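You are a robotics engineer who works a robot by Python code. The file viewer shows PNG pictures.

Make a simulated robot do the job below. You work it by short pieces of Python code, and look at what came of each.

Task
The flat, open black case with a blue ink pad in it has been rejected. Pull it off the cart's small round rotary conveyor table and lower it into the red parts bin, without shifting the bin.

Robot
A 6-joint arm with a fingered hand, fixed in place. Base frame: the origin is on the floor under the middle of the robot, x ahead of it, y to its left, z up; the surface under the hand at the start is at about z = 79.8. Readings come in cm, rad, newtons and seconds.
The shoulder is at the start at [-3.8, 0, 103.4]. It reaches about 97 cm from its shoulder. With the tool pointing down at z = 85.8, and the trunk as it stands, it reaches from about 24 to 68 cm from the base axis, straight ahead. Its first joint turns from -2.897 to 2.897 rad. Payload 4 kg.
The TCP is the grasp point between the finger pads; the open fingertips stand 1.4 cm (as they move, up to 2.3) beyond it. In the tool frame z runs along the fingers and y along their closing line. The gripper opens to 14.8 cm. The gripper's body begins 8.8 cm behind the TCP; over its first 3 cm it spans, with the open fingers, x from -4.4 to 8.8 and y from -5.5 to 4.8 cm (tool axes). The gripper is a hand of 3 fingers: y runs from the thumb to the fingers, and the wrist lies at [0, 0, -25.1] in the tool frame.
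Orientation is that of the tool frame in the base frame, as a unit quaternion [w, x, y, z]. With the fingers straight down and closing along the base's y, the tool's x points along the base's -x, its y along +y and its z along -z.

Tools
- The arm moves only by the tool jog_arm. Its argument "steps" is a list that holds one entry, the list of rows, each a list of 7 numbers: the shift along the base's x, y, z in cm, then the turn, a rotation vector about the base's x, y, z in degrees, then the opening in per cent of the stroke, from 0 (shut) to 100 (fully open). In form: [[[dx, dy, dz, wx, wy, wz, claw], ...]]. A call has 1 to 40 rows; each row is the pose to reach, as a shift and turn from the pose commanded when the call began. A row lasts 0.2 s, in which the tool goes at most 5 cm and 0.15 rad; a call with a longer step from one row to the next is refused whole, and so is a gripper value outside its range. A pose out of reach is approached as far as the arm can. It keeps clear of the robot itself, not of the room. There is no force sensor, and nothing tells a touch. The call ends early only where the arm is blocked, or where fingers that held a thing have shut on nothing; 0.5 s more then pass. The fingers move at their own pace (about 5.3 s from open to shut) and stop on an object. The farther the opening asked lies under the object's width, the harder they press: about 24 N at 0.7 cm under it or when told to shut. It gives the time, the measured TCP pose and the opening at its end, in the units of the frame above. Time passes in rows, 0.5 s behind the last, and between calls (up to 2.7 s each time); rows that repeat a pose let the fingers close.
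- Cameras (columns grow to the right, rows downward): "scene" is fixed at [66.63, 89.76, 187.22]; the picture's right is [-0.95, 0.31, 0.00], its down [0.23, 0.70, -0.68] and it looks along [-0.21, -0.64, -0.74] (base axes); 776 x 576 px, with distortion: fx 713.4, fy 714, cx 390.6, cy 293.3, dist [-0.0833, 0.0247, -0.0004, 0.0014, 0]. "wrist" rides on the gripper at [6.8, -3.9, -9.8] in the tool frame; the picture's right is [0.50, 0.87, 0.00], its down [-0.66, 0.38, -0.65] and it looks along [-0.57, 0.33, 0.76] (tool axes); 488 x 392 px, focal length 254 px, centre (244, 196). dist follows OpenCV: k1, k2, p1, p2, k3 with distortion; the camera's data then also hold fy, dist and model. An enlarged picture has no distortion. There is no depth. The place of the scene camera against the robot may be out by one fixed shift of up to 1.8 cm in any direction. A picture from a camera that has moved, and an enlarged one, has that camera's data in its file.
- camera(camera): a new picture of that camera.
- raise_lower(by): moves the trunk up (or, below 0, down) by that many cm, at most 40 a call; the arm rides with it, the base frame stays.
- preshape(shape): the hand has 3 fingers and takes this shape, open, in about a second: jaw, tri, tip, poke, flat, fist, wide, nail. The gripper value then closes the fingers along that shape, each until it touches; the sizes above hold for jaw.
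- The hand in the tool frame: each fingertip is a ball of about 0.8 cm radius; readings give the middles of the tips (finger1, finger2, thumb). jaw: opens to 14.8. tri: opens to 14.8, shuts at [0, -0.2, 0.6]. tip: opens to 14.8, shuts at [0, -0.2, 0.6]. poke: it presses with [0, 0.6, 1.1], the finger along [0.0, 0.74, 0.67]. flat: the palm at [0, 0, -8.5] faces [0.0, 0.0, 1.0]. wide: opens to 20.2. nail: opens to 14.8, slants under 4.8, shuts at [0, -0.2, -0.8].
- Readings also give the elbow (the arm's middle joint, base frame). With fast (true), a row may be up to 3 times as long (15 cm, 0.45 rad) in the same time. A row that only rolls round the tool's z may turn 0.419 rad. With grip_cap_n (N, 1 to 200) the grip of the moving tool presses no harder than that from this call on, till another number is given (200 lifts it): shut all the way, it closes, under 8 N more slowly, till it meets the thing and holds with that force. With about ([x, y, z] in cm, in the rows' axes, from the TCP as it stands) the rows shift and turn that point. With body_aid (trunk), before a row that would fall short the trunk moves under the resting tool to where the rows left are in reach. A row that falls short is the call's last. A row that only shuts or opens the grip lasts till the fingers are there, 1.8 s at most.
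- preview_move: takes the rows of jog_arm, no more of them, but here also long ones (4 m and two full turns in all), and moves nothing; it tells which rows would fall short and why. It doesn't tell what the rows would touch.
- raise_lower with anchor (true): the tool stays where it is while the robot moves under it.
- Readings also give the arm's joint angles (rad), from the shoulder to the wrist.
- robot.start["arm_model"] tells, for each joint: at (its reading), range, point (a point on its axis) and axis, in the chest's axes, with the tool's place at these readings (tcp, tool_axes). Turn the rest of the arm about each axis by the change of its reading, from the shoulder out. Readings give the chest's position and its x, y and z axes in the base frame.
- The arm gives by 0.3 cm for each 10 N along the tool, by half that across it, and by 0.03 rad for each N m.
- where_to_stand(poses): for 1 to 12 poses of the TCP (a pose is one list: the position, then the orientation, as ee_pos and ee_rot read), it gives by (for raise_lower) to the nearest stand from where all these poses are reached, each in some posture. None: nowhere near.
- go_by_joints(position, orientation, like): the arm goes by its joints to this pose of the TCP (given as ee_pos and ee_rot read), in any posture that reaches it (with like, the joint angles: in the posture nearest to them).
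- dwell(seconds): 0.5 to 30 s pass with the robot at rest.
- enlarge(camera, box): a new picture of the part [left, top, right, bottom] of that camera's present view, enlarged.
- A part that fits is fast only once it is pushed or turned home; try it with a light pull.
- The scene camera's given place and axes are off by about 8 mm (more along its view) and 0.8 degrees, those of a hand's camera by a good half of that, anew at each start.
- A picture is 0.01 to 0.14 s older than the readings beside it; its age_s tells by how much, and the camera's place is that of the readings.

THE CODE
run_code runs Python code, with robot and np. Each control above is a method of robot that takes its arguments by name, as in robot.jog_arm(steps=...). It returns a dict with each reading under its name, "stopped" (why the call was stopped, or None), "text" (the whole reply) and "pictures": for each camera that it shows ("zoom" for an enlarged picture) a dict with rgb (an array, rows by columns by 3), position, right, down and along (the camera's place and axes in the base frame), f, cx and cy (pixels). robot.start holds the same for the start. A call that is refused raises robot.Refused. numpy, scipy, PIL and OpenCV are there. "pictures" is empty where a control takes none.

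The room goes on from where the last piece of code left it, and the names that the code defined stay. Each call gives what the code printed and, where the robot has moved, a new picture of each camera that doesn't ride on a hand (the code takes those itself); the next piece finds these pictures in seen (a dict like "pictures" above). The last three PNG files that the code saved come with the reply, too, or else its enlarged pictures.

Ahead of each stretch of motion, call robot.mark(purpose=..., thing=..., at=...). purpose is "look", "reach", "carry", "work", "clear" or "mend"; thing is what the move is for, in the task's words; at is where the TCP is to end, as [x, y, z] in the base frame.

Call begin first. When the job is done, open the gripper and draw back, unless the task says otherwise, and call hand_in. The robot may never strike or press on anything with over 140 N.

Request:
begin()

```text
The code runs in /workdir/runs/start0.
time_s: 0.0
ee_pos: [29.7, 34.41, 120.79]
ee_rot: [0.001, 0.0, 1.0, -0.001]
width: 14.78
shape: jaw
fingertips: [[7.06, 4.07, 0.7], [-7.04, 4.14, 0.63], [0.02, -8.21, 0.6]]
joint angles: [-0.939, 0.164, 0.0, 1.176, -0.15, 1.689, -0.658]
elbow: [8.79, 8.09, 138.17]
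trunk travel left (down, up): [-18.5, 13.2]
chest position: [-6.67, 0.07, 103.92]
chest axes: [[0.9829, 0.0, -0.184], [0.0, 1.0, 0.0], [0.184, 0.0, 0.9829]]
at 0 s; pictures: scene
```

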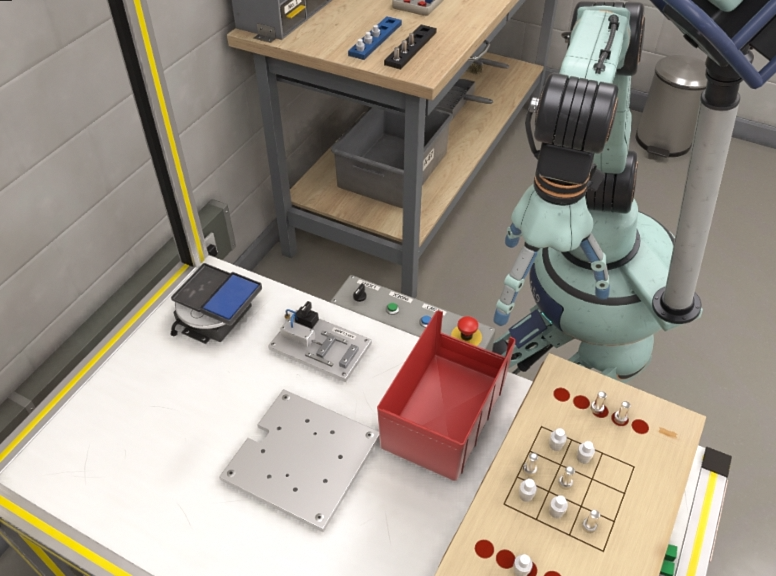

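```python
from PIL import Image
import json
print({k:v for k,v in robot.start.items() if k not in('pictures',)})
def sv(p,n):
    Image.fromarray(p['rgb']).save(n)
r=robot.enlarge(camera='scene',box=[150,245,290,355]); z1=r['pictures']['zoom']; print(r['text'])
sv(z1,'z1.png')
print({k:v for k,v in z1.items() if k!='rgb'}, z1['rgb'].shape)
r=robot.enlarge(camera='scene',box=[350,295,560,495]); z2=r['pictures']['zoom']
sv(z2,'z2.png')
r=robot.camera(camera='wrist'); w0=r['pictures']['wrist']; sv(w0,'w0.png');print(r['text'])
print({k:v for k,v in w0.items() if k!='rgb'})
```

```text
{'stopped': None, 'text': 'time_s: 0.0\nee_pos: [29.7, 34.41, 120.79]\nee_rot: [0.001, 0.0, 1.0, -0.001]\nwidth: 14.78\nshape: jaw\nfingertips: [[7.06, 4.07, 0.7], [-7.04, 4.14, 0.63], [0.02, -8.21, 0.6]]\njoint angles: [-0.939, 0.164, 0.0, 1.176, -0.15, 1.689, -0.658]\nelbow: [8.79, 8.09, 138.17]\ntrunk travel left (down, up): [-18.5, 13.2]\nchest position: [-6.67, 0.07, 103.92]\nchest axes: [[0.9829, 0.0, -0.184], [0.0, 1.0, 0.0], [0.184, 0.0, 0.9829]]', 'time_s': 0.0, 'ee_pos': [29.7, 34.41, 120.79], 'ee_rot': [0.001, 0.0, 1.0, -0.001], 'width': 14.78, 'shape': 'jaw', 'fingertips': [[7.06, 4.07, 0.7], [-7.04, 4.14, 0.63], [0.02, -8.21, 0.6]], 'joint angles': [-0.939, 0.164, 0.0, 1.176, -0.15, 1.689, -0.658], 'elbow': [8.79, 8.09, 138.17], 'trunk travel left (down, up)': [-18.5, 13.2], 'chest position': [-6.67, 0.07, 103.92], 'chest axes': [[0.9829, 0.0, -0.184], [0.0, 1.0, 0.0], [0.184, 0.0, 0.9829]], 'arm_model': {'at': [-0.93951, 0.16389, 0.0, 1.17565, -0.15097, 1.69, -0.65729], 'range': [[-2.86234, 2.86234], [-1.46608, 2.05949], [0.0, 0.0], [0.03491, 2.56563], [-2.86234, 2.86234], [-2.00713, 2.00713], [-3.00197, 3.00197]], 'point': [[3.0, 0.0, -16.75], [3.0, 0.0, 0.0], [4.08, 1.48, 11.08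], [8.82, 7.96, 36.32], [14.66, 15.95, 42.55], [28.16, 34.42, 47.93], [29.46, 34.42, 41.06]], 'axis': [[0.0, 0.0, -1.0], [-0.8073, 0.5902, 0.0], [0.0, 0.0, 0.0], [-0.8073, 0.5902, 0.0], [0.5745, 0.7858, 0.2291], [-0.7778, 0.6113, -0.1463], [0.1849, 0.0, -0.9828]], 'slides': [False, False, False, False, False, False, False], 'tcp': [32.8, 34.42, 23.3], 'tool_axes': [[-0.9828, 0.0004, -0.1849], [0.0004, 1.0, 0.0001], [0.1849, 0.0, -0.9828]]}}
5.19 times; it has an f, cx and cy of its own
{'position': array([ 66.63,  89.76, 187.22]), 'right': array([-0.9512,  0.3085,  0.    ]), 'down': array([ 0.2271,  0.7003, -0.6768]), 'along': array([-0.2088, -0.6438, -0.7362]), 'f': 3705.0, 'cx': 1281.7, 'cy': 253.2, 'age_s': 0.097} (577, 776, 3)
taken
{'position': array([ 22.91,  30.64, 130.45]), 'right': array([-0.5   ,  0.866 , -0.0016]), 'down': array([0.6541, 0.3789, 0.6546]), 'along': array([ 0.5675,  0.3263, -0.7559]), 'f': 254.5, 'cx': 244.0, 'cy': 196.0, 'age_s': 0.029}
at 0 s; pictures: z1.png, z2.png, w0.png
```

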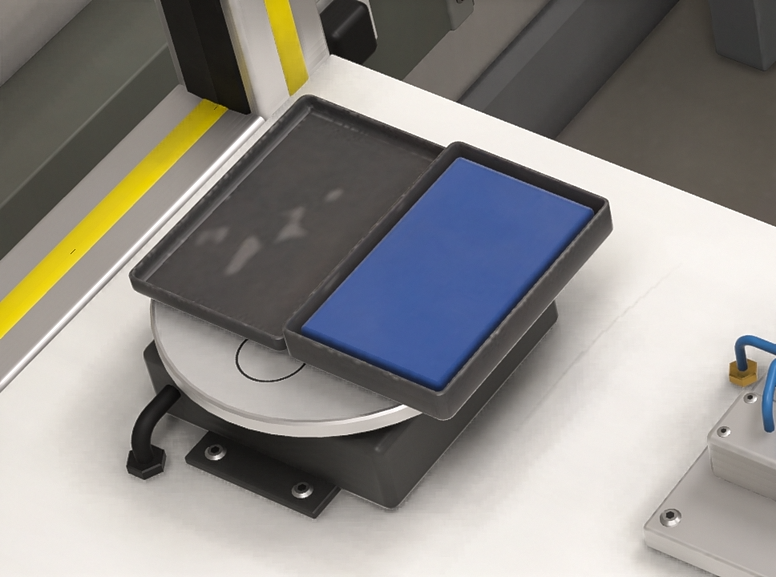

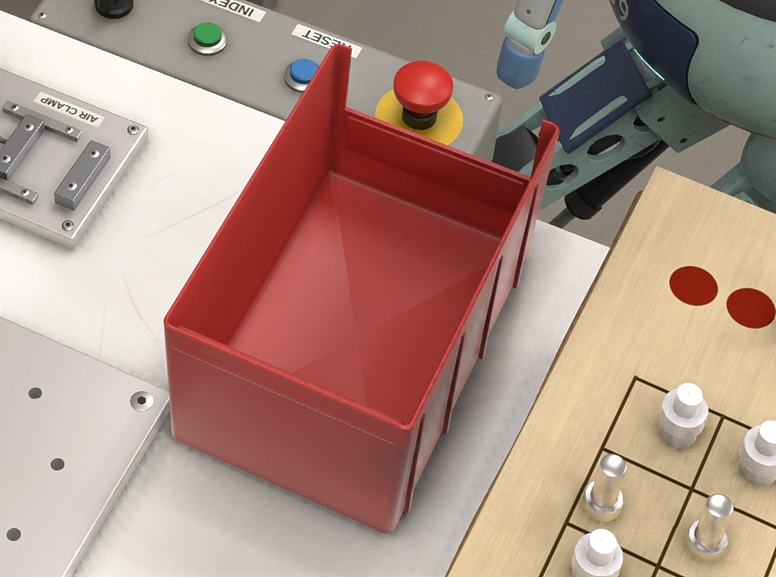

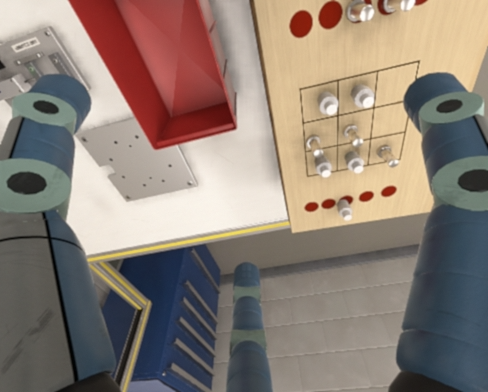

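```python
import cv2
S=robot.start['pictures']['scene']
print({k:v for k,v in S.items() if k!='rgb'})
def ray(p,u,v):
    if 'dist' in p and p['dist'] is not None:
        K=np.array([[p['f'],0,p['cx']],[0,p.get('fy',p['f']),p['cy']],[0,0,1]])
        x,y=cv2.undistortPoints(np.array([[[u,v]]],float),K,np.array(p['dist'],float))[0,0]
    else: x,y=(u-p['cx'])/p['f'],(v-p['cy'])/p['f']
    d=x*np.array(p['right'])+y*np.array(p['down'])+np.array(p['along'])
    return np.array(p['position'],float),d/np.linalg.norm(d)
def atz(p,u,v,z):
    o,d=ray(p,u,v); return o+d*(z-o[2])/d[2]
def tri(*obs):
    A=np.zeros((3,3));b=np.zeros(3);R=[]
    for p,u,v in obs:
        o,d=ray(p,u,v);M=np.eye(3)-np.outer(d,d);A+=M;b+=M@o;R.append((o,M))
    X=np.linalg.solve(A,b)
    return X,[round(float(np.linalg.norm(M@(X-o))),2) for o,M in R]
def proj(p,X):
    X=np.array(X,float)-np.array(p['position'])
    x,y,z=X@np.array(p['right']),X@np.array(p['down']),X@np.array(p['along'])
    x/=z;y/=z
    if 'dist' in p and p['dist'] is not None:
        k1,k2,p1,p2,k3=p['dist'];r2=x*x+y*y;f=1+k1*r2+k2*r2**2+k3*r2**3
        x,y=x*f+2*p1*x*y+p2*(r2+2*x*x),y*f+p1*(r2+2*y*y)+2*p2*x*y
    return np.array([p['f']*x+p['cx'],p.get('fy',p['f'])*y+p['cy']])
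np.set_printoptions(precision=2,suppress=True)
r=robot.enlarge(camera='wrist',box=[40,0,280,220]); wz=r['pictures']['zoom']; sv(wz,'wz.png')
r=robot.enlarge(camera='scene',box=[205,375,400,535]); z3=r['pictures']['zoom']; sv(z3,'z3.png')
r=robot.enlarge(camera='scene',box=[255,285,385,390]); z4=r['pictures']['zoom']; sv(z4,'z4.png')
print(wz['rgb'].shape)
```

```text
{'position': array([ 66.63,  89.76, 187.22]), 'right': array([-0.9512,  0.3085,  0.    ]), 'down': array([ 0.2271,  0.7003, -0.6768]), 'along': array([-0.2088, -0.6438, -0.7362]), 'f': 713.4, 'cx': 390.6, 'cy': 293.3, 'fy': 714.0, 'dist': array([-0.0833,  0.0247, -0.0004,  0.0014,  0.    ]), 'model': 'radial', 'age_s': 0.097}
(392, 488, 3)
at 0 s; pictures: wz.png, z3.png, z4.png
```

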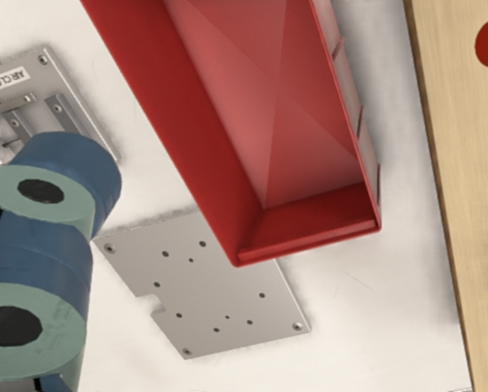

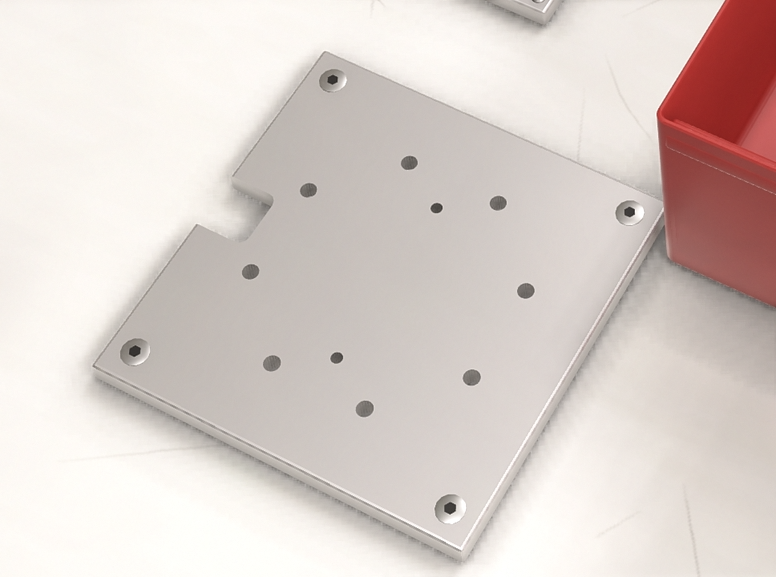

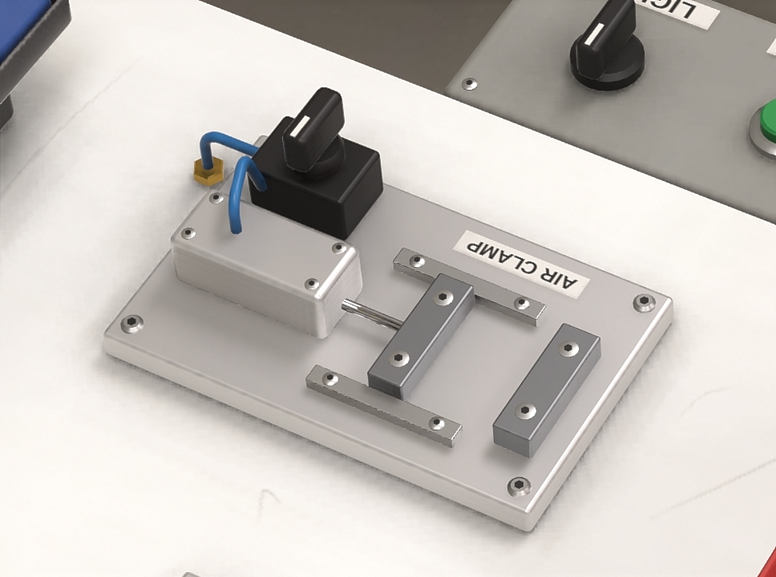

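```python
for a,b in [((wz,109,248),(z3,332,79)),((wz,187,352),(z3,134,351)),((wz,297,326),(z3,450,509)),((wz,43,58),(z4,644,302)),((wz,235,265),(z2,166,320)),((wz,381,229),(z2,408,428)),((wz,262,295),(z3,472,377)),((wz,165,254),(z3,409,162))]:
    print(tri(a,b))
print('bin rim')
for z in (90,91,92):
  print(z,[atz(z2,*q,z) for q in [(166,320),(408,428),(553,123),(342,45)]])
print('bin foot',[atz(z2,*q,79.8) for q in [(175,440),(392,532),(333,172)]])
print('rot foot',[atz(z1,*q,79.8) for q in [(395,510),(557,322),(186,462),(316,518),(331,55)]])
for z in (84,85,86,87):
  print(z,[atz(z1,*q,z) for q in [(130,275),(305,94),(447,150),(455,141),(610,200),(445,398),(284,328)]])
```

```text
(array([62.39, 14.79, 81.54]), [0.57, 0.57])
(array([74.38, 26.82, 81.59]), [0.59, 0.59])
(array([62.41, 38.69, 81.19]), [0.59, 0.59])
(array([44.86,  6.75, 81.49]), [0.54, 0.54])
(array([49.37, 28.98, 92.56]), [0.48, 0.48])
(array([39.28, 39.28, 92.24]), [0.53, 0.53])
(array([59.87, 32.81, 81.28]), [0.58, 0.58])
(array([59.88, 20.73, 81.5 ]), [0.59, 0.59])
bin rim
90 [array([48.7 , 27.83, 90.  ]), array([38.28, 38.51, 90.  ]), array([21.9, 21.5, 90. ]), array([31.96, 11.56, 90.  ])]
91 [array([48.88, 28.47, 91.  ]), array([38.57, 39.03, 91.  ]), array([22.36, 22.2 , 91.  ]), array([32.31, 12.36, 91.  ])]
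92 [array([49.07, 29.11, 92.  ]), array([38.86, 39.56, 92.  ]), array([22.82, 22.9 , 92.  ]), array([32.67, 13.17, 92.  ])]
bin foot [array([48.82, 29.6 , 79.8 ]), array([38.73, 39.18, 79.8 ]), array([32.83, 13.65, 79.8 ])]
rot foot [array([71.37, -2.02, 79.8 ]), array([63.97, -9.39, 79.8 ]), array([78.46, -6.73, 79.8 ]), array([74.21, -2.54, 79.8 ]), array([ 70.18, -26.93,  79.8 ])]
84 [array([ 78.93, -12.82,  84.  ]), array([ 71.33, -20.48,  84.  ]), array([ 66.51, -15.68,  84.  ]), array([ 66.13, -16.08,  84.  ]), array([ 61.  , -11.09,  84.  ]), array([68.64, -3.1 , 84.  ]), array([73.78, -8.35, 84.  ])]
85 [array([ 78.81, -11.82,  85.  ]), array([ 71.28, -19.41,  85.  ]), array([ 66.51, -14.66,  85.  ]), array([ 66.14, -15.05,  85.  ]), array([ 61.06, -10.11,  85.  ]), array([68.63, -2.2 , 85.  ]), array([73.71, -7.4 , 85.  ])]
86 [array([ 78.69, -10.83,  86.  ]), array([ 71.24, -18.35,  86.  ]), array([ 66.51, -13.64,  86.  ]), array([ 66.14, -14.03,  86.  ]), array([61.11, -9.13, 86.  ]), array([68.61, -1.3 , 86.  ]), array([73.64, -6.45, 86.  ])]
87 [array([78.57, -9.84, 87.  ]), array([ 71.19, -17.28,  87.  ]), array([ 66.51, -12.62,  87.  ]), array([ 66.15, -13.  ,  87.  ]), array([61.17, -8.16, 87.  ]), array([68.59, -0.4 , 87.  ]), array([73.57, -5.5 , 87.  ])]
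at 0 s; pictures: none, as the robot has not moved
```

```python
def crop(p,box,k,n,grid=20):
    l,t,rr,b=box
    im=cv2.resize(p['rgb'][t:b,l:rr],None,fx=k,fy=k,interpolation=cv2.INTER_CUBIC).copy()
    return im
def show(p,box,k,n,grid=20,gamma=1.0,pts=None,lines=None):
    l,t,rr,b=box
    im=cv2.resize(p['rgb'][t:b,l:rr],None,fx=k,fy=k,interpolation=cv2.INTER_CUBIC)
    im=(255*(im/255.)**gamma).astype(np.uint8).copy()
    T=lambda q:(int(round((q[0]-l+.5)*k-.5)),int(round((q[1]-t+.5)*k-.5)))
    if grid:
        for u in range((l//grid+1)*grid,rr,grid):
            x=T((u,0))[0];cv2.line(im,(x,0),(x,8),(0,255,0),1);cv2.putText(im,str(u),(x-12,20),0,0.38,(0,200,0),1)
        for v in range((t//grid+1)*grid,b,grid):
            y=T((0,v))[1];cv2.line(im,(0,y),(8,y),(0,255,0),1);cv2.putText(im,str(v),(10,y+4),0,0.38,(0,200,0),1)
        for u in range((l//grid+1)*grid,rr,grid):
            for v in range((t//grid+1)*grid,b,grid): cv2.circle(im,T((u,v)),1,(0,255,0),-1)
    if lines:
        for L in lines:
            for a,c in zip(L[:-1],L[1:]): cv2.line(im,T(proj(p,a)),T(proj(p,c)),(255,255,0),1,cv2.LINE_AA)
    if pts:
        for a in pts: cv2.circle(im,T(proj(p,a)),3,(255,0,255),1)
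    Image.fromarray(im).save(n)
show(z1,(110,200,400,440),4,'a.png',gamma=0.55)
show(z1,(380,110,640,440),3,'b.png',gamma=0.55)
r=robot.enlarge(camera='scene',box=[470,170,640,330]); zh=r['pictures']['zoom']; sv(zh,'zh.png')
```

```text
at 0 s; pictures: a.png, b.png, zh.png
```

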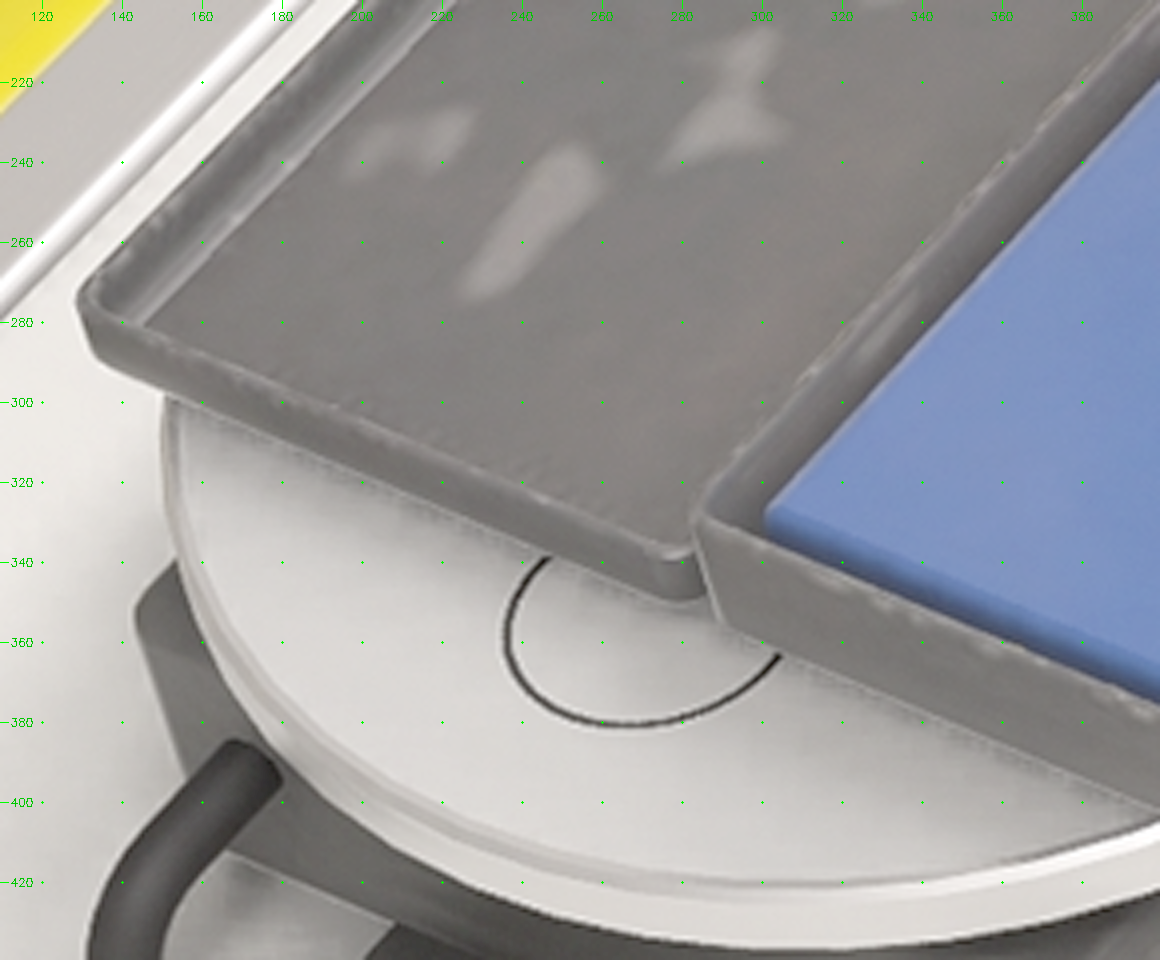

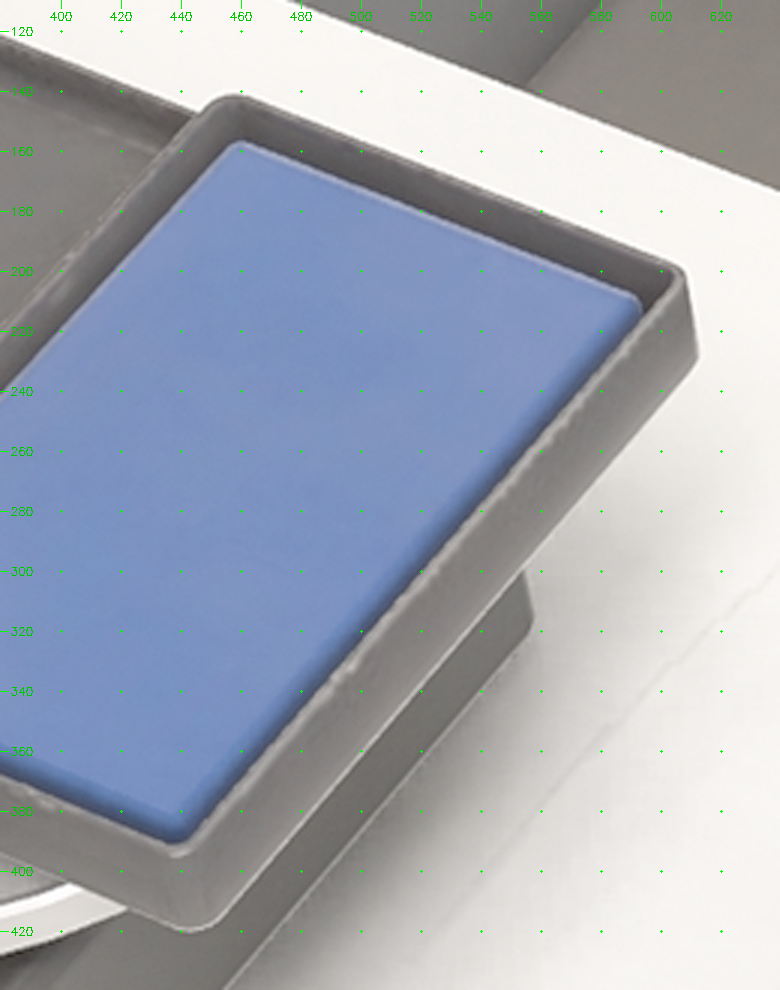

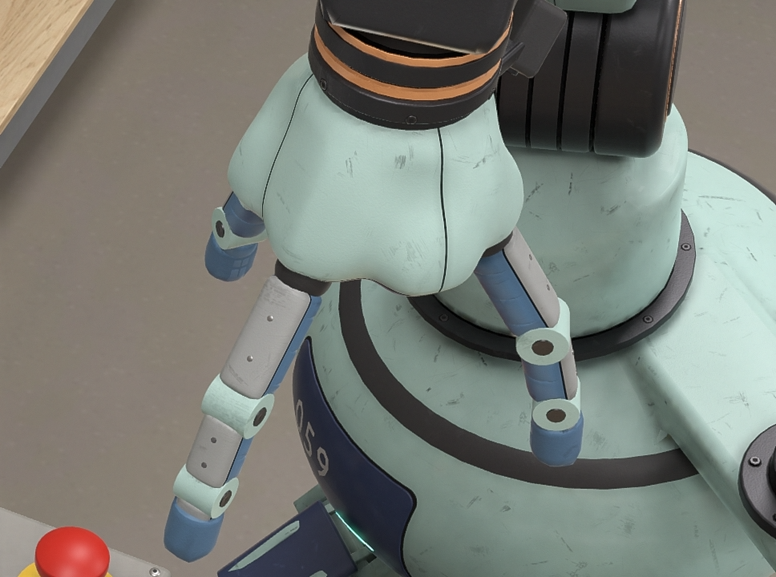

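```python
from scipy.spatial.transform import Rotation as Rot
from scipy.optimize import least_squares
def Rq(q): return Rot.from_quat([q[1],q[2],q[3],q[0]])
def qR(R): q=R.as_quat(); return [float(q[3]),float(q[0]),float(q[1]),float(q[2])]
def tips(r): return np.array(r['ee_pos'])+Rq(r['ee_rot']).apply(np.array(r['fingertips']))
st=robot.start
print([proj(zh,t) for t in tips(st)],[proj(w0,t) for t in tips(st)])
# heights from verticals
def hgt(p,foot,top,z0):
    F=atz(p,*foot,z0); zs=np.arange(0,20,.02); e=[np.linalg.norm(proj(p,F+[0,0,h])-top) for h in zs]; i=np.argmin(e); return zs[i],e[i]
print('housing',hgt(z1,(395,510),(384,450),79.8))
print('base',hgt(z1,(444,420),(439,395),84.3),hgt(z1,(612,228),(608,203),84.3),hgt(z1,(290,355),(284,330),84.3))
print('lid',hgt(z1,(280,350),(277,338),84.3),hgt(z1,(133,288),(129,275),84.3))
P=np.array([atz(z1,*q,84.3) for q in [(151,305),(153,335),(165,365),(200,396),(250,417),(300,424),(350,420),(400,406)]])
f=least_squares(lambda x:np.hypot(P[:,0]-x[0],P[:,1]-x[1])-x[2],[71,-9,6]);print(f.x,f.fun)
show(z1,(110,300,600,540),2,'a.png',gamma=0.55)
show(z2,(140,20,580,330),2,'b.png',gamma=0.7)
show(z2,(140,280,500,550),3,'c.png',gamma=0.7)
R0=Rot.from_quat([0,1,0,0])
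def ori(yaw): return Rot.from_euler('z',yaw,degrees=True)*R0
for yaw in (-135,-75,-45,-15,15,45,75,135):
    print(yaw,robot.where_to_stand(poses=[[67.5,-8,85.5]+qR(ori(yaw)),[67.5,-8,100]+qR(ori(yaw))])['text'])
```

```text
[array([519.34, 432.09]), array([159.16, 523.27]), array([199.88, 248.39])] [array([416.24,  96.67]), array([243.3 , 270.26]), array([62.85, 96.6 ])]
housing (np.float64(3.4), np.float64(5.557663697237278))
base (np.float64(1.3800000000000001), np.float64(1.315906332329481)) (np.float64(1.3800000000000001), np.float64(0.8024000830657603)) (np.float64(1.36), np.float64(1.3208961240471502))
lid (np.float64(0.66), np.float64(0.4814186955287839)) (np.float64(0.72), np.float64(0.2851603370392532))
[71.58 -9.68  6.85] [-0.03  0.    0.06 -0.02 -0.03 -0.    0.    0.01]
-135 by: None
-75 by: None
-45 by: None
-15 by: None
15 by: None
45 by: None
75 by: None
135 by: None
at 0 s; pictures: scene, a.png, b.png, c.png
```

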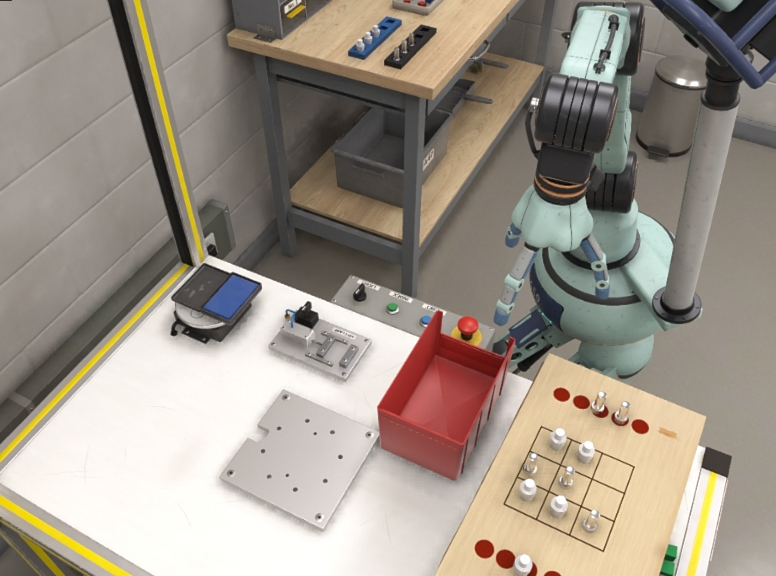

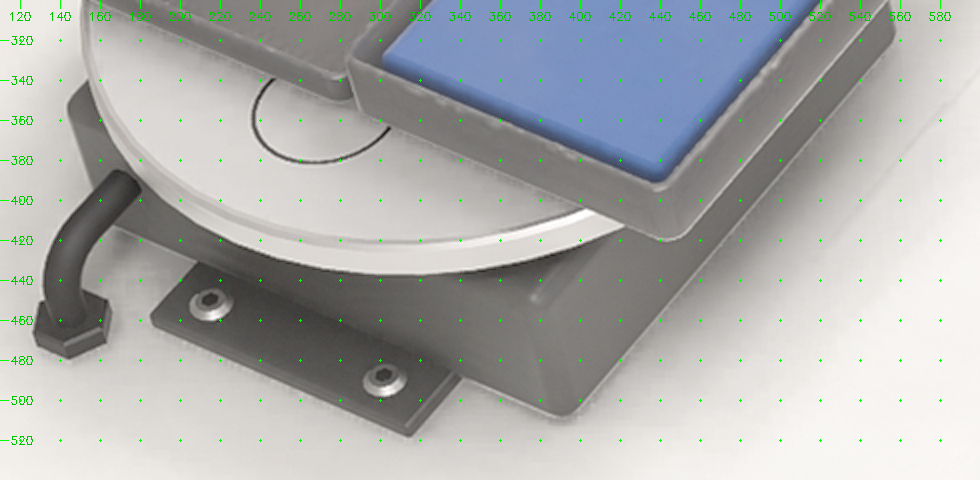

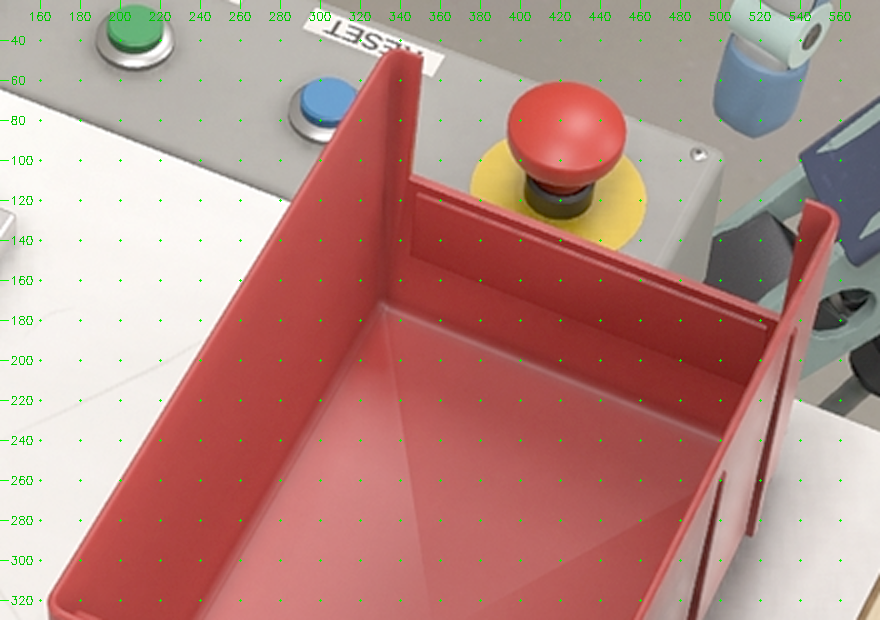

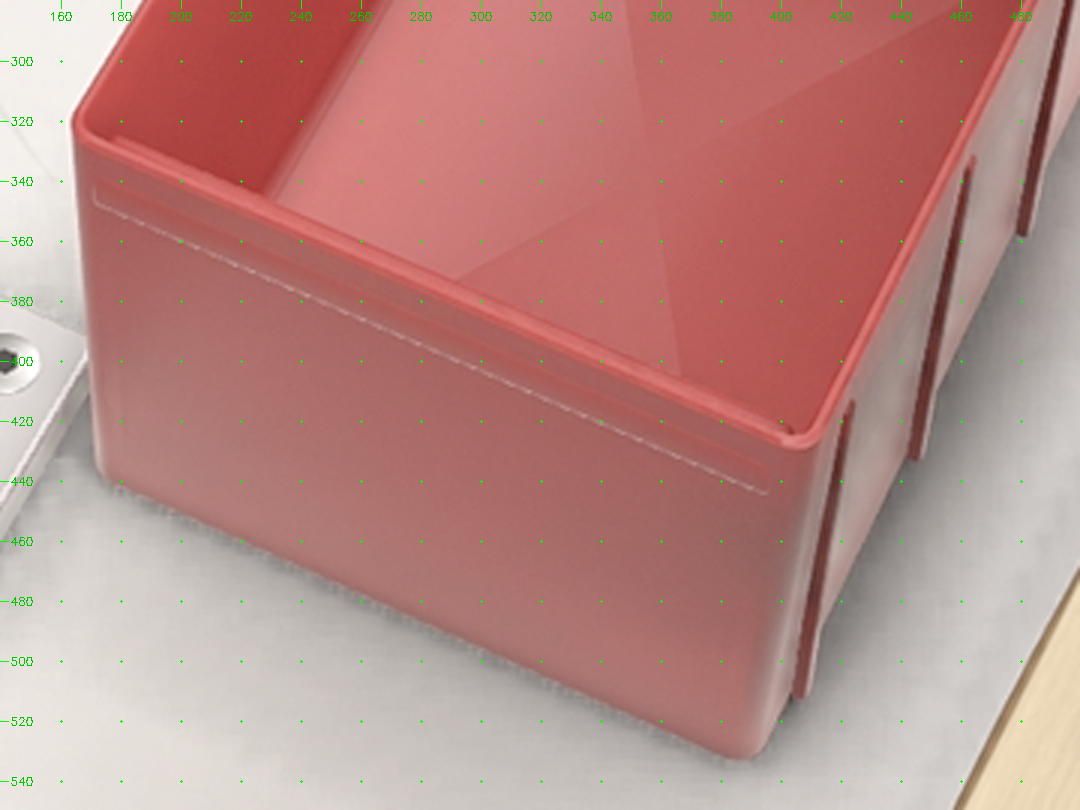

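```python
def ori2(yaw,tilt,az=-9):
    # lean: fingers point outward (away from robot) by tilt
    ax=np.array([np.sin(np.radians(az)),-np.cos(np.radians(az)),0])
    return Rot.from_rotvec(ax*np.radians(tilt))*ori(yaw)
print(ori2(0,10).apply([0,0,1]))
for tilt in (0,5,10,15):
  for z in (85.5,89):
    out=[]
    for rad in (64,66,67,68,69,70,71,72,74,76):
        p=[rad*np.cos(np.radians(-9)),rad*np.sin(np.radians(-9)),z]
        out.append((rad,robot.where_to_stand(poses=[p+qR(ori2(0,tilt))]).get('by')))
    print(tilt,z,out)
print(robot.preview_move(steps=[[[38.5,-43.5,-35,0,0,0,100]]])['text'])
print(robot.preview_move(steps=[[[41.5,-45.5,-35,0,0,0,100]]])['text'])
```

```text
[ 0.17 -0.03 -0.98]
0 85.5 [(64, 10.0), (66, 10.0), (67, None), (68, None), (69, None), (70, None), (71, None), (72, None), (74, None), (76, None)]
0 89 [(64, 10.0), (66, 10.0), (67, None), (68, None), (69, None), (70, None), (71, None), (72, None), (74, None), (76, None)]
5 85.5 [(64, 10.0), (66, 10.0), (67, 10.0), (68, 10.0), (69, None), (70, None), (71, None), (72, None), (74, None), (76, None)]
5 89 [(64, 10.0), (66, 10.0), (67, 10.0), (68, 10.0), (69, None), (70, None), (71, None), (72, None), (74, None), (76, None)]
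10 85.5 [(64, 10.0), (66, 10.0), (67, 10.0), (68, 10.0), (69, 10.0), (70, 10.0), (71, None), (72, None), (74, None), (76, None)]
10 89 [(64, 10.0), (66, 10.0), (67, 10.0), (68, 10.0), (69, 10.0), (70, 10.0), (71, 10.0), (72, None), (74, None), (76, None)]
15 85.5 [(64, 10.0), (66, 10.0), (67, 10.0), (68, 10.0), (69, 10.0), (70, 10.0), (71, 10.0), (72, 10.0), (74, None), (76, None)]
15 89 [(64, 10.0), (66, 10.0), (67, 10.0), (68, 10.0), (69, 10.0), (70, 10.0), (71, 10.0), (72, 10.0), (74, None), (76, None)]
would fall short: row 1 (row 1: the arm is stretched; short by 0.6 cm and 0.0 rad; the last pose is in reach with the trunk moved by 5.0 cm; with body_aid the robot looks for a place from which the rows are in reach)
fingertips at the last pose, as now bent (base frame): [[61.2, -5.0, 85.3], [75.4, -5.0, 85.3], [68.3, -17.3, 85.3]]
would fall short: row 1 (row 1: the arm is stretched; short by 6.0 cm and 0.0 rad; no clear posture reaches the last pose from here; it does with the tool turned by [0.0, -0.524, 0.0] rad about the base axes; with body_aid the robot looks for a place from which the rows are in reach)
fingertips at the last pose, as now bent (base frame): [[64.2, -7.0, 85.3], [78.4, -7.0, 85.3], [71.3, -19.3, 85.3]]
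at 0 s; pictures: scene
```

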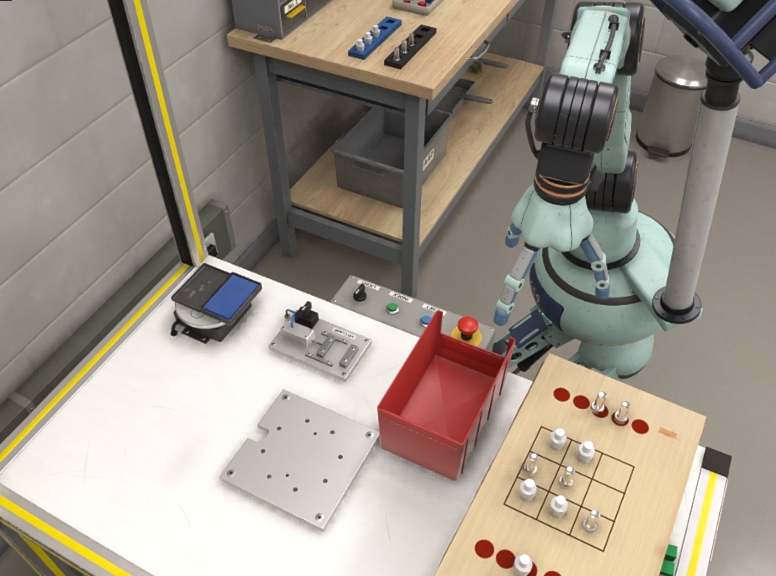

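```python
for x in (68.5,69,69.5,70,70.5,71):
    print(x,robot.preview_move(steps=[[[x-29.7,-8-34.41,-35.3,0,0,-74,100]]])['text'][:230])
# joint calibration of scene (6) and wrist (6) cameras
def corr(p,x):
    q=dict(p);R=Rot.from_rotvec(np.radians(x[3:6]))
    q['position']=np.array(p['position'])+x[:3]
    for k in('right','down','along'): q[k]=R.apply(p[k])
    return q
def corrw(p,x):
    M=np.array([p['right'],p['down'],p['along']]).T
    return corr(p,np.r_[M@x[:3],M@x[3:6]])
pairs=[((wz,109,248),(z3,332,79)),((wz,187,352),(z3,134,351)),((wz,297,326),(z3,450,509)),((wz,262,295),(z3,472,377)),((wz,165,254),(z3,409,162)),((wz,43,58),(z4,644,302)),((wz,235,265),(z2,166,322)),((wz,381,229),(z2,408,428))]
show(zh,(140,180,620,577),2,'a.png',pts=list(tips(st)))
show(w0,(0,40,488,330),2,'b.png',pts=list(tips(st)))
r=robot.enlarge(camera='scene',box=[185,290,225,320]); z5=r['pictures']['zoom']; show(z5,(0,0,776,576),1,'c.png',grid=0,gamma=0.5)
```

```text
68.5 would fall short: row 1 (row 1: the arm is stretched; short by 1.0 cm and 0.017 rad; the last pose is in reach with the trunk moved by 5.0 cm; with body_aid the robot looks for a place from which the rows are in reach)
fingertips 
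69 would fall short: row 1 (row 1: the arm is stretched; short by 1.8 cm and 0.035 rad; the last pose is in reach with the trunk moved by 10.0 cm; with body_aid the robot looks for a place from which the rows are in reach)
fingertips
69.5 would fall short: row 1 (row 1: the arm is stretched; short by 2.7 cm and 0.052 rad; the last pose is in reach with the trunk moved by 10.0 cm; with body_aid the robot looks for a place from which the rows are in reach)
fingertips
70 would fall short: row 1 (row 1: the arm is stretched; short by 3.6 cm and 0.07 rad; no clear posture reaches the last pose from here; it does with the tool turned by [0.14, -0.506, 0.0] rad about the base axes; with body_aid the r
70.5 would fall short: row 1 (row 1: the arm is stretched; short by 4.5 cm and 0.087 rad; no clear posture reaches the last pose from here; it does with the tool turned by [0.14, -0.506, 0.0] rad about the base axes; with body_aid the 
71 would fall short: row 1 (row 1: the arm is stretched; short by 5.4 cm and 0.087 rad; no clear posture reaches the last pose from here; it does with the tool turned by [0.14, -0.506, 0.0] rad about the base axes; with body_aid the
at 0 s; pictures: scene, a.png, b.png, c.png
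```

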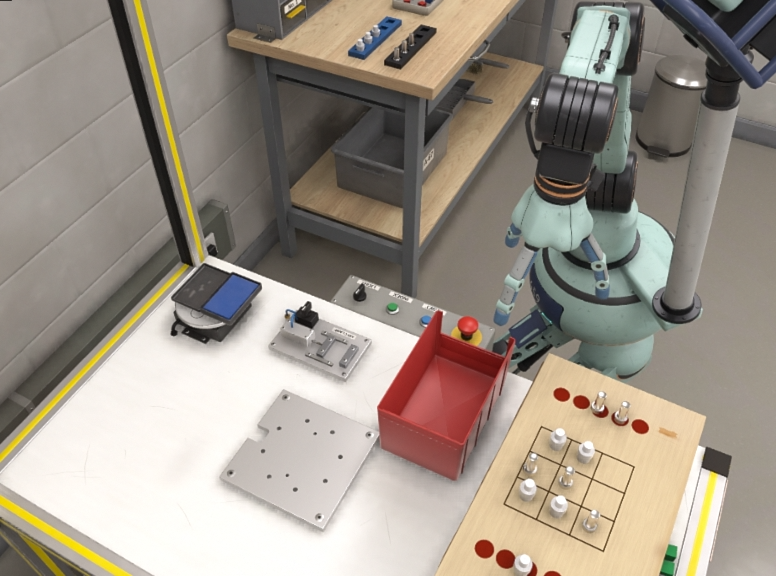

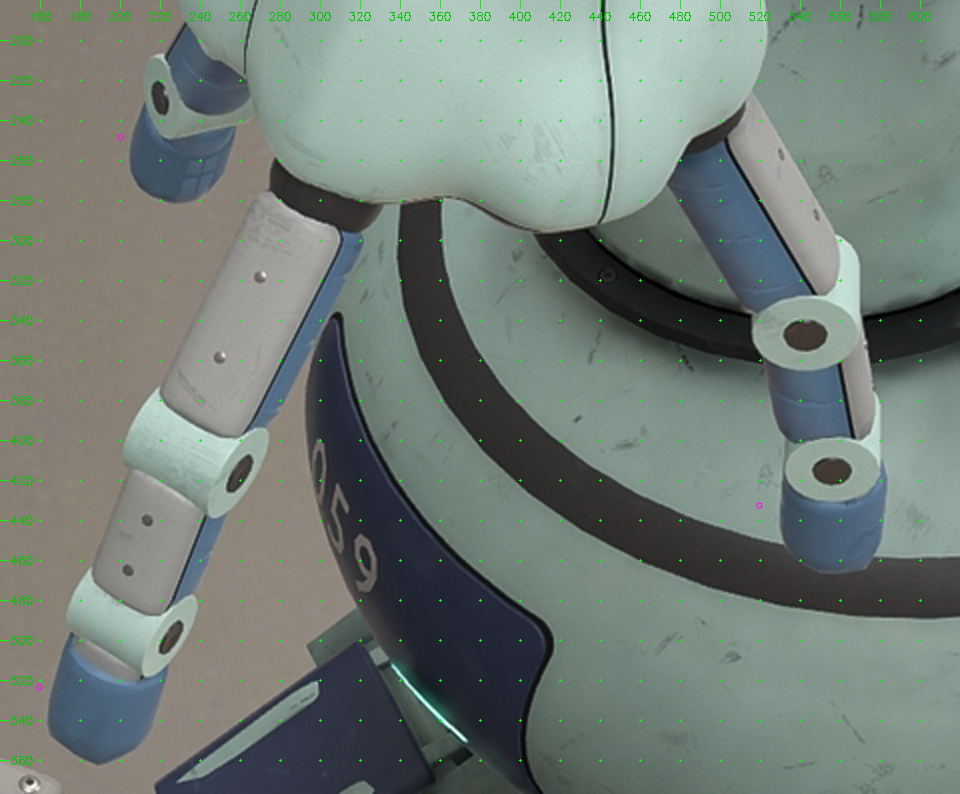

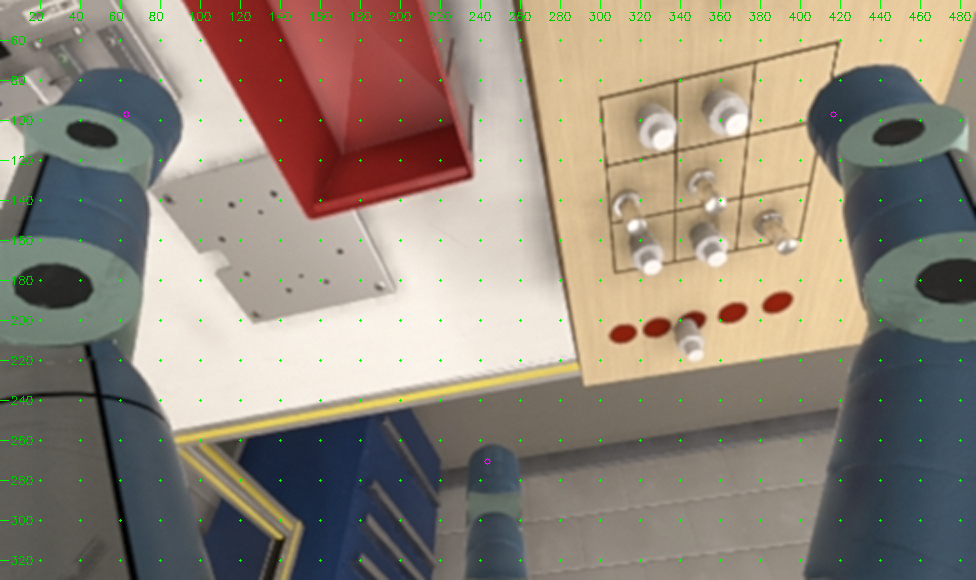

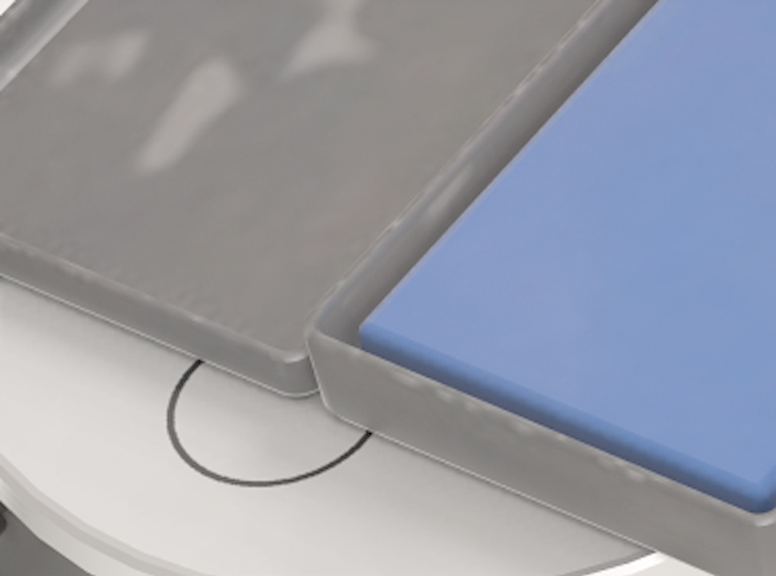

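```python
T0=tips(st)
known_s=[(zh,T0[0],(556,442)),(zh,T0[1],(191,535)),(zh,T0[2],(229,258))]
known_w=[(w0,T0[0],(432,98)),(w0,T0[1],(246.5,274)),(w0,T0[2],(63,99))]
def calib():
    def res(x):
        xs,xw=x[:6],x[6:12];o=list(xs[:3]/1.0)+list(xs[3:]/0.5)+list(xw[:3]/0.3)+list(xw[3:]/0.3)
        for p,X,uv in known_s: o+=list((proj(corr(p,xs),X)-uv)/3)
        for p,X,uv in known_w: o+=list((proj(corrw(p,xw),X)-uv)/2.5)
        for obs in pairs:
            ob=[((corr(p,xs) if p['position'][2]>180 else corrw(p,xw)),u,v) for p,u,v in obs]
            X,_=triw(ob)
            for p,u,v in ob: o+=list((proj(p,X)-[u,v])/1.5)
        # bin foot on table under rim corner
        for k,ft in((6,(177,439)),(7,(390,531))):
            (p,u,v),(q,uu,vv)=pairs[k][:2]
            X,_=tri((corrw(p,xw),u,v),(corr(q,xs),uu,vv));X[2]=79.8
            o+=list((proj(corr(z2,xs),X)-ft)/6)
        return np.array(o)
    f=least_squares(res,np.zeros(12));return f
def triw(ob):
    X,_=tri(*ob)
    A=np.zeros((3,3));b=np.zeros(3)
    for p,u,v in ob:
        o,d=ray(p,u,v);w=(p['f']/np.linalg.norm(X-o))**2;M=w*(np.eye(3)-np.outer(d,d));A+=M;b+=M@o
    X=np.linalg.solve(A,b)
    return X,[np.round(proj(p,X)-[u,v],1) for p,u,v in ob]
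f=calib();xs,xw=f.x[:6],f.x[6:];print(xs,xw,f.fun)
C=lambda p:(corr(p,xs) if p['position'][2]>180 else corrw(p,xw))
for obs in pairs: print(triw([(C(p),u,v) for p,u,v in obs])[0])
Z1=C(z1);Z2=C(z2)
def linefit(P):
    P=np.array(P)[:,:2];d=P[-1]-P[0];return np.degrees(np.arctan2(d[1],d[0]))
def ab(X,ang): a=np.radians(ang);return np.array([X[0]*np.cos(a)+X[1]*np.sin(a),X[0]*np.sin(a)-X[1]*np.cos(a)])
z0=84.5
E={'base outer top':([(450,392),(605,212)],1.38),'base outer bot':([(455,416),(611,232)],0),'base +a top':([(295,335),(432,394)],1.38),'base +a bot':([(295,359),(435,418)],0),'base -a top':([(465,142),(601,195)],1.38),'hinge top':([(287,320),(448,146)],1.38),'lid +a bot':([(138,292),(272,348)],0),'lid outer top':([(133,268),(300,97)],.7),'lid -a top':([(315,96),(443,146)],.7)}
for k,(pp,h) in E.items():
    P=[atz(Z1,*q,z0+h) for q in pp];print(k,round(linefit(P),1),[ab(X,46) for X in P])
print()
E={'left rim':([(166,314),(333,49)],92.2),'right rim':([(412,425),(559,133)],92.2),'back rim':([(170,328),(400,429)],92.2),'back foot':([(180,442),(380,531)],79.8),'floor left':([(230,345),(331,174)],80.1),'floor front':([(335,174),(500,240)],80.1),'right foot':([(396,526),(486,336)],79.8),'front top':([(350,47),(545,120)],92.2)}
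for k,(pp,h) in E.items():
    P=[atz(Z2,*q,h) for q in pp];print(k,round(linefit(P),1),[ab(X,45) for X in P])
```

```text
[ 0.36 -0.74 -0.01 -0.12 -0.34  0.06] [-0.28 -0.2   0.38  0.03 -0.05 -0.03] [ 0.36 -0.74 -0.01 -0.24 -0.69  0.13 -0.94 -0.66  1.28  0.11 -0.18 -0.11
 -0.82 -0.08  0.27  0.04  0.35 -0.17 -0.55  0.06  0.41  0.35  0.22 -0.4
  0.19 -0.03  0.   -0.07  0.11 -0.03  0.03 -0.06  0.1  -0.02  0.   -0.05
  0.02  0.    0.02 -0.03  0.19 -0.04 -0.01 -0.07 -0.08 -0.01  0.01 -0.03
 -0.4   0.1   0.15  0.12 -0.17  0.07  0.09  0.03 -1.1  -0.36  0.64  1.26]
[63.26 13.92 80.87]
[75.24 26.08 81.07]
[63.12 38.02 80.76]
[60.6  32.12 80.81]
[60.69 19.94 80.9 ]
[45.64  5.66 80.57]
[50.1  28.3  92.03]
[39.86 38.63 91.99]
base outer top -134.7 [array([46.27, 51.89]), array([36.33, 51.76])]
base outer bot -134.5 [array([46.26, 51.96]), array([36.1 , 51.87])]
base +a top 134.4 [array([46.46, 58.57]), array([46.63, 52.42])]
base +a bot 135.0 [array([46.55, 58.84]), array([46.66, 52.56])]
base -a top 135.1 [array([35.56, 58.62]), array([35.65, 52.38])]
hinge top -135.1 [array([45.99, 59.27]), array([36.02, 59.09])]
lid +a bot 135.2 [array([46.39, 66.14]), array([46.48, 59.93])]
lid outer top -135.1 [array([45.93, 66.52]), array([35.81, 66.32])]
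lid -a top 135.1 [array([35.51, 65.83]), array([35.6 , 59.75])]

left rim -135.4 [array([55.06, 15.62]), array([33.19, 15.48])]
right rim -135.0 [array([55.36,  0.73]), array([33.17,  0.71])]
back rim 134.6 [array([55.77, 15.  ]), array([55.87,  1.2 ])]
back foot 135.3 [array([55.49, 14.72]), array([55.42,  1.76])]
floor left -135.1 [array([48.25, 15.01]), array([33.39, 14.99])]
floor front 134.6 [array([33.27, 14.75]), array([33.34,  3.08])]
right foot -134.3 [array([54.71,  1.07]), array([40.32,  1.24])]
front top 134.8 [array([32.57, 14.61]), array([32.61,  1.8 ])]
at 0 s; pictures: none, as the robot has not moved
```

```python
from scipy.spatial.transform import Slerp
from scipy.interpolate import CubicSpline, PchipInterpolator
def frame(ang):
    a=np.radians(ang);return np.array([np.cos(a),np.sin(a),0]),np.array([np.sin(a),-np.cos(a),0])
def gori(f2dir,tilt):
    # finger2 points along azimuth f2dir; hand leans so that finger2 is higher
    return ori2(f2dir-30.3,tilt,az=f2dir)
def rows_line(p0,Ra,p1,Rb,c0,c1,n):
    rv=(Rb*Ra.inv()).as_rotvec(degrees=True);o=[]
    for i in range(1,n+1):
        s=(1-np.cos(np.pi*i/n))/2
        o.append([float(v) for v in np.r_[(np.array(p1)-p0)*s,rv*s,c0+(c1-c0)*s]])
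    return o
Rg=gori(45.1-90,3)
hover=np.array([67.1,-7.9,91.5])
robot.mark(purpose='reach',thing='black case with the blue ink pad',at=[67.4,-8.0,85.9])
r=robot.raise_lower(by=10,anchor=True);print(r['text'])
rows=rows_line(np.array(r['ee_pos']),Rq(r['ee_rot']),hover,Rg,100,86,23)
pv=robot.preview_move(steps=[rows]);print(pv['text'])
if 'would fall short' not in pv['text']:
    r=robot.jog_arm(steps=[rows]);print(r['text'])
    w1=robot.camera(camera='wrist')['pictures']['wrist'];show(w1,(0,0,488,392),2,'a.png',grid=0,gamma=0.7)
    z6=robot.enlarge(camera='scene',box=[150,215,300,345])['pictures']['zoom'];show(C(z6),(0,0,776,576),1,'b.png',grid=0,pts=list(tips(r)))
    r1=r
```

```text
time_s: 2.2
ee_pos: [29.67, 34.43, 120.75]
ee_rot: [0.0, 0.0, 1.0, -0.001]
width: 14.78
shape: jaw
fingertips: [[7.06, 4.07, 0.7], [-7.04, 4.14, 0.63], [0.02, -8.21, 0.6]]
joint angles: [-0.894, 0.154, 0.0, 1.539, -0.098, 1.372, -0.661]
elbow: [8.19, 7.56, 148.98]
trunk travel left (down, up): [-28.5, 3.2]
chest position: [-5.13, -0.03, 114.0]
chest axes: [[0.9926, 0.0, -0.1215], [0.0, 1.0, 0.0], [0.1215, 0.0, 0.9926]]
every row is in reach
fingertips at the last pose, as now bent (base frame): [[69.4, 0.0, 90.8], [73.0, -13.7, 91.5], [59.3, -10.0, 90.8]]
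time_s: 7.1
ee_pos: [67.27, -7.98, 91.62]
ee_rot: [0.025, 0.61, 0.792, -0.003]
width: 12.73
shape: jaw
fingertips: [[6.27, 3.63, 0.59], [-6.21, 3.62, 0.57], [-0.02, -7.2, 0.62]]
joint angles: [0.105, 1.004, 0.0, 0.838, -0.019, 1.141, -0.354]
elbow: [33.1, -3.61, 126.22]
joints allow a turn about the tool's z of: [3.316, -2.618]
trunk travel left (down, up): [-28.5, 3.2]
chest position: [-5.09, -0.03, 114.01]
chest axes: [[0.9926, 0.0, -0.1217], [0.0, 1.0, 0.0], [0.1217, 0.0, 0.9926]]
at 7 s; pictures: scene, a.png, b.png
```

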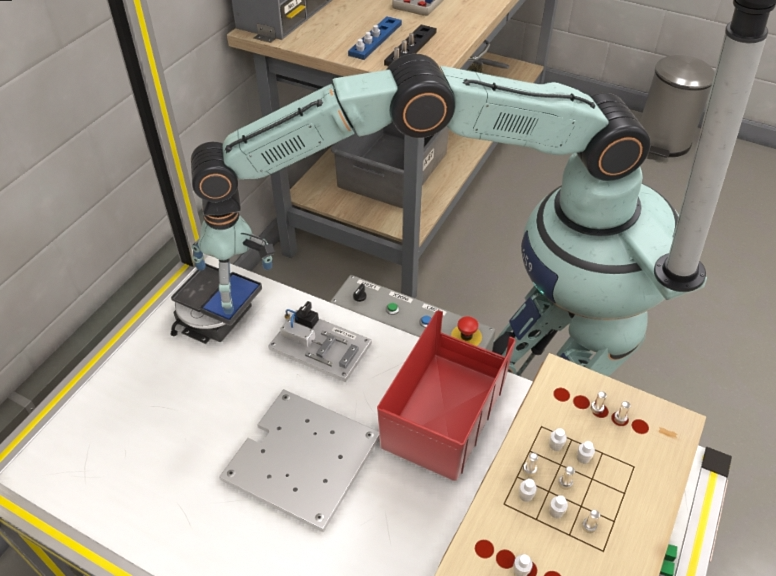

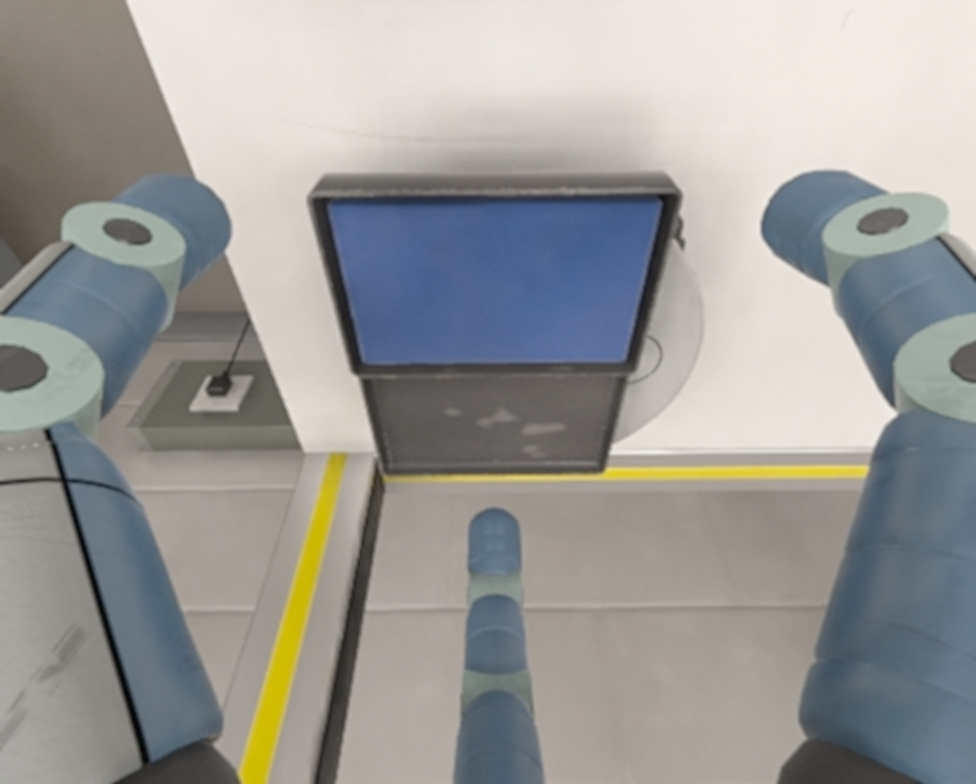

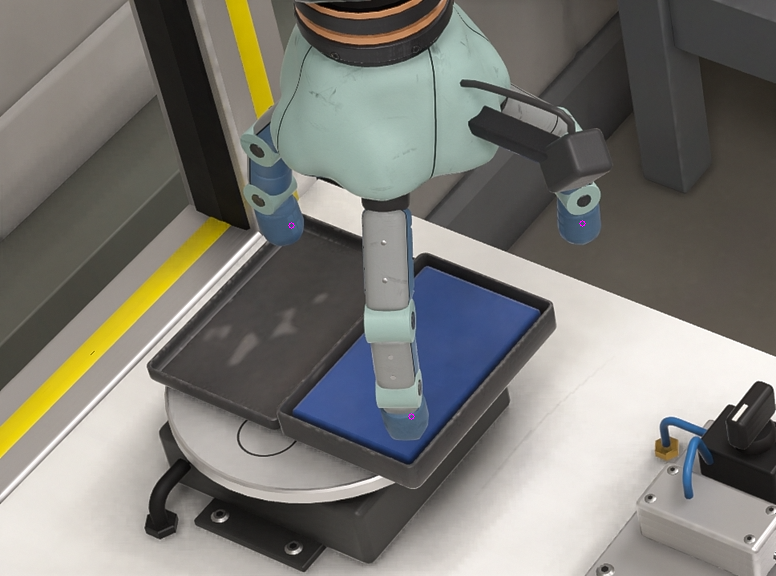

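```python
wa=robot.enlarge(camera='wrist',box=[140,75,360,250])['pictures']['zoom'];show(wa,(0,0,488,392),2,'a.png',gamma=0.6)
show(z6,(230,170,630,500),3,'b.png',gamma=0.6)
print(w1['position'],w1['along'],wa['f'],wa['cx'],wa['cy'])
```

```text
[ 61.41  -1.98 100.87] [ 0.49 -0.49 -0.72] 564.5 230.7 270.3
at 7 s; pictures: a.png, b.png
```

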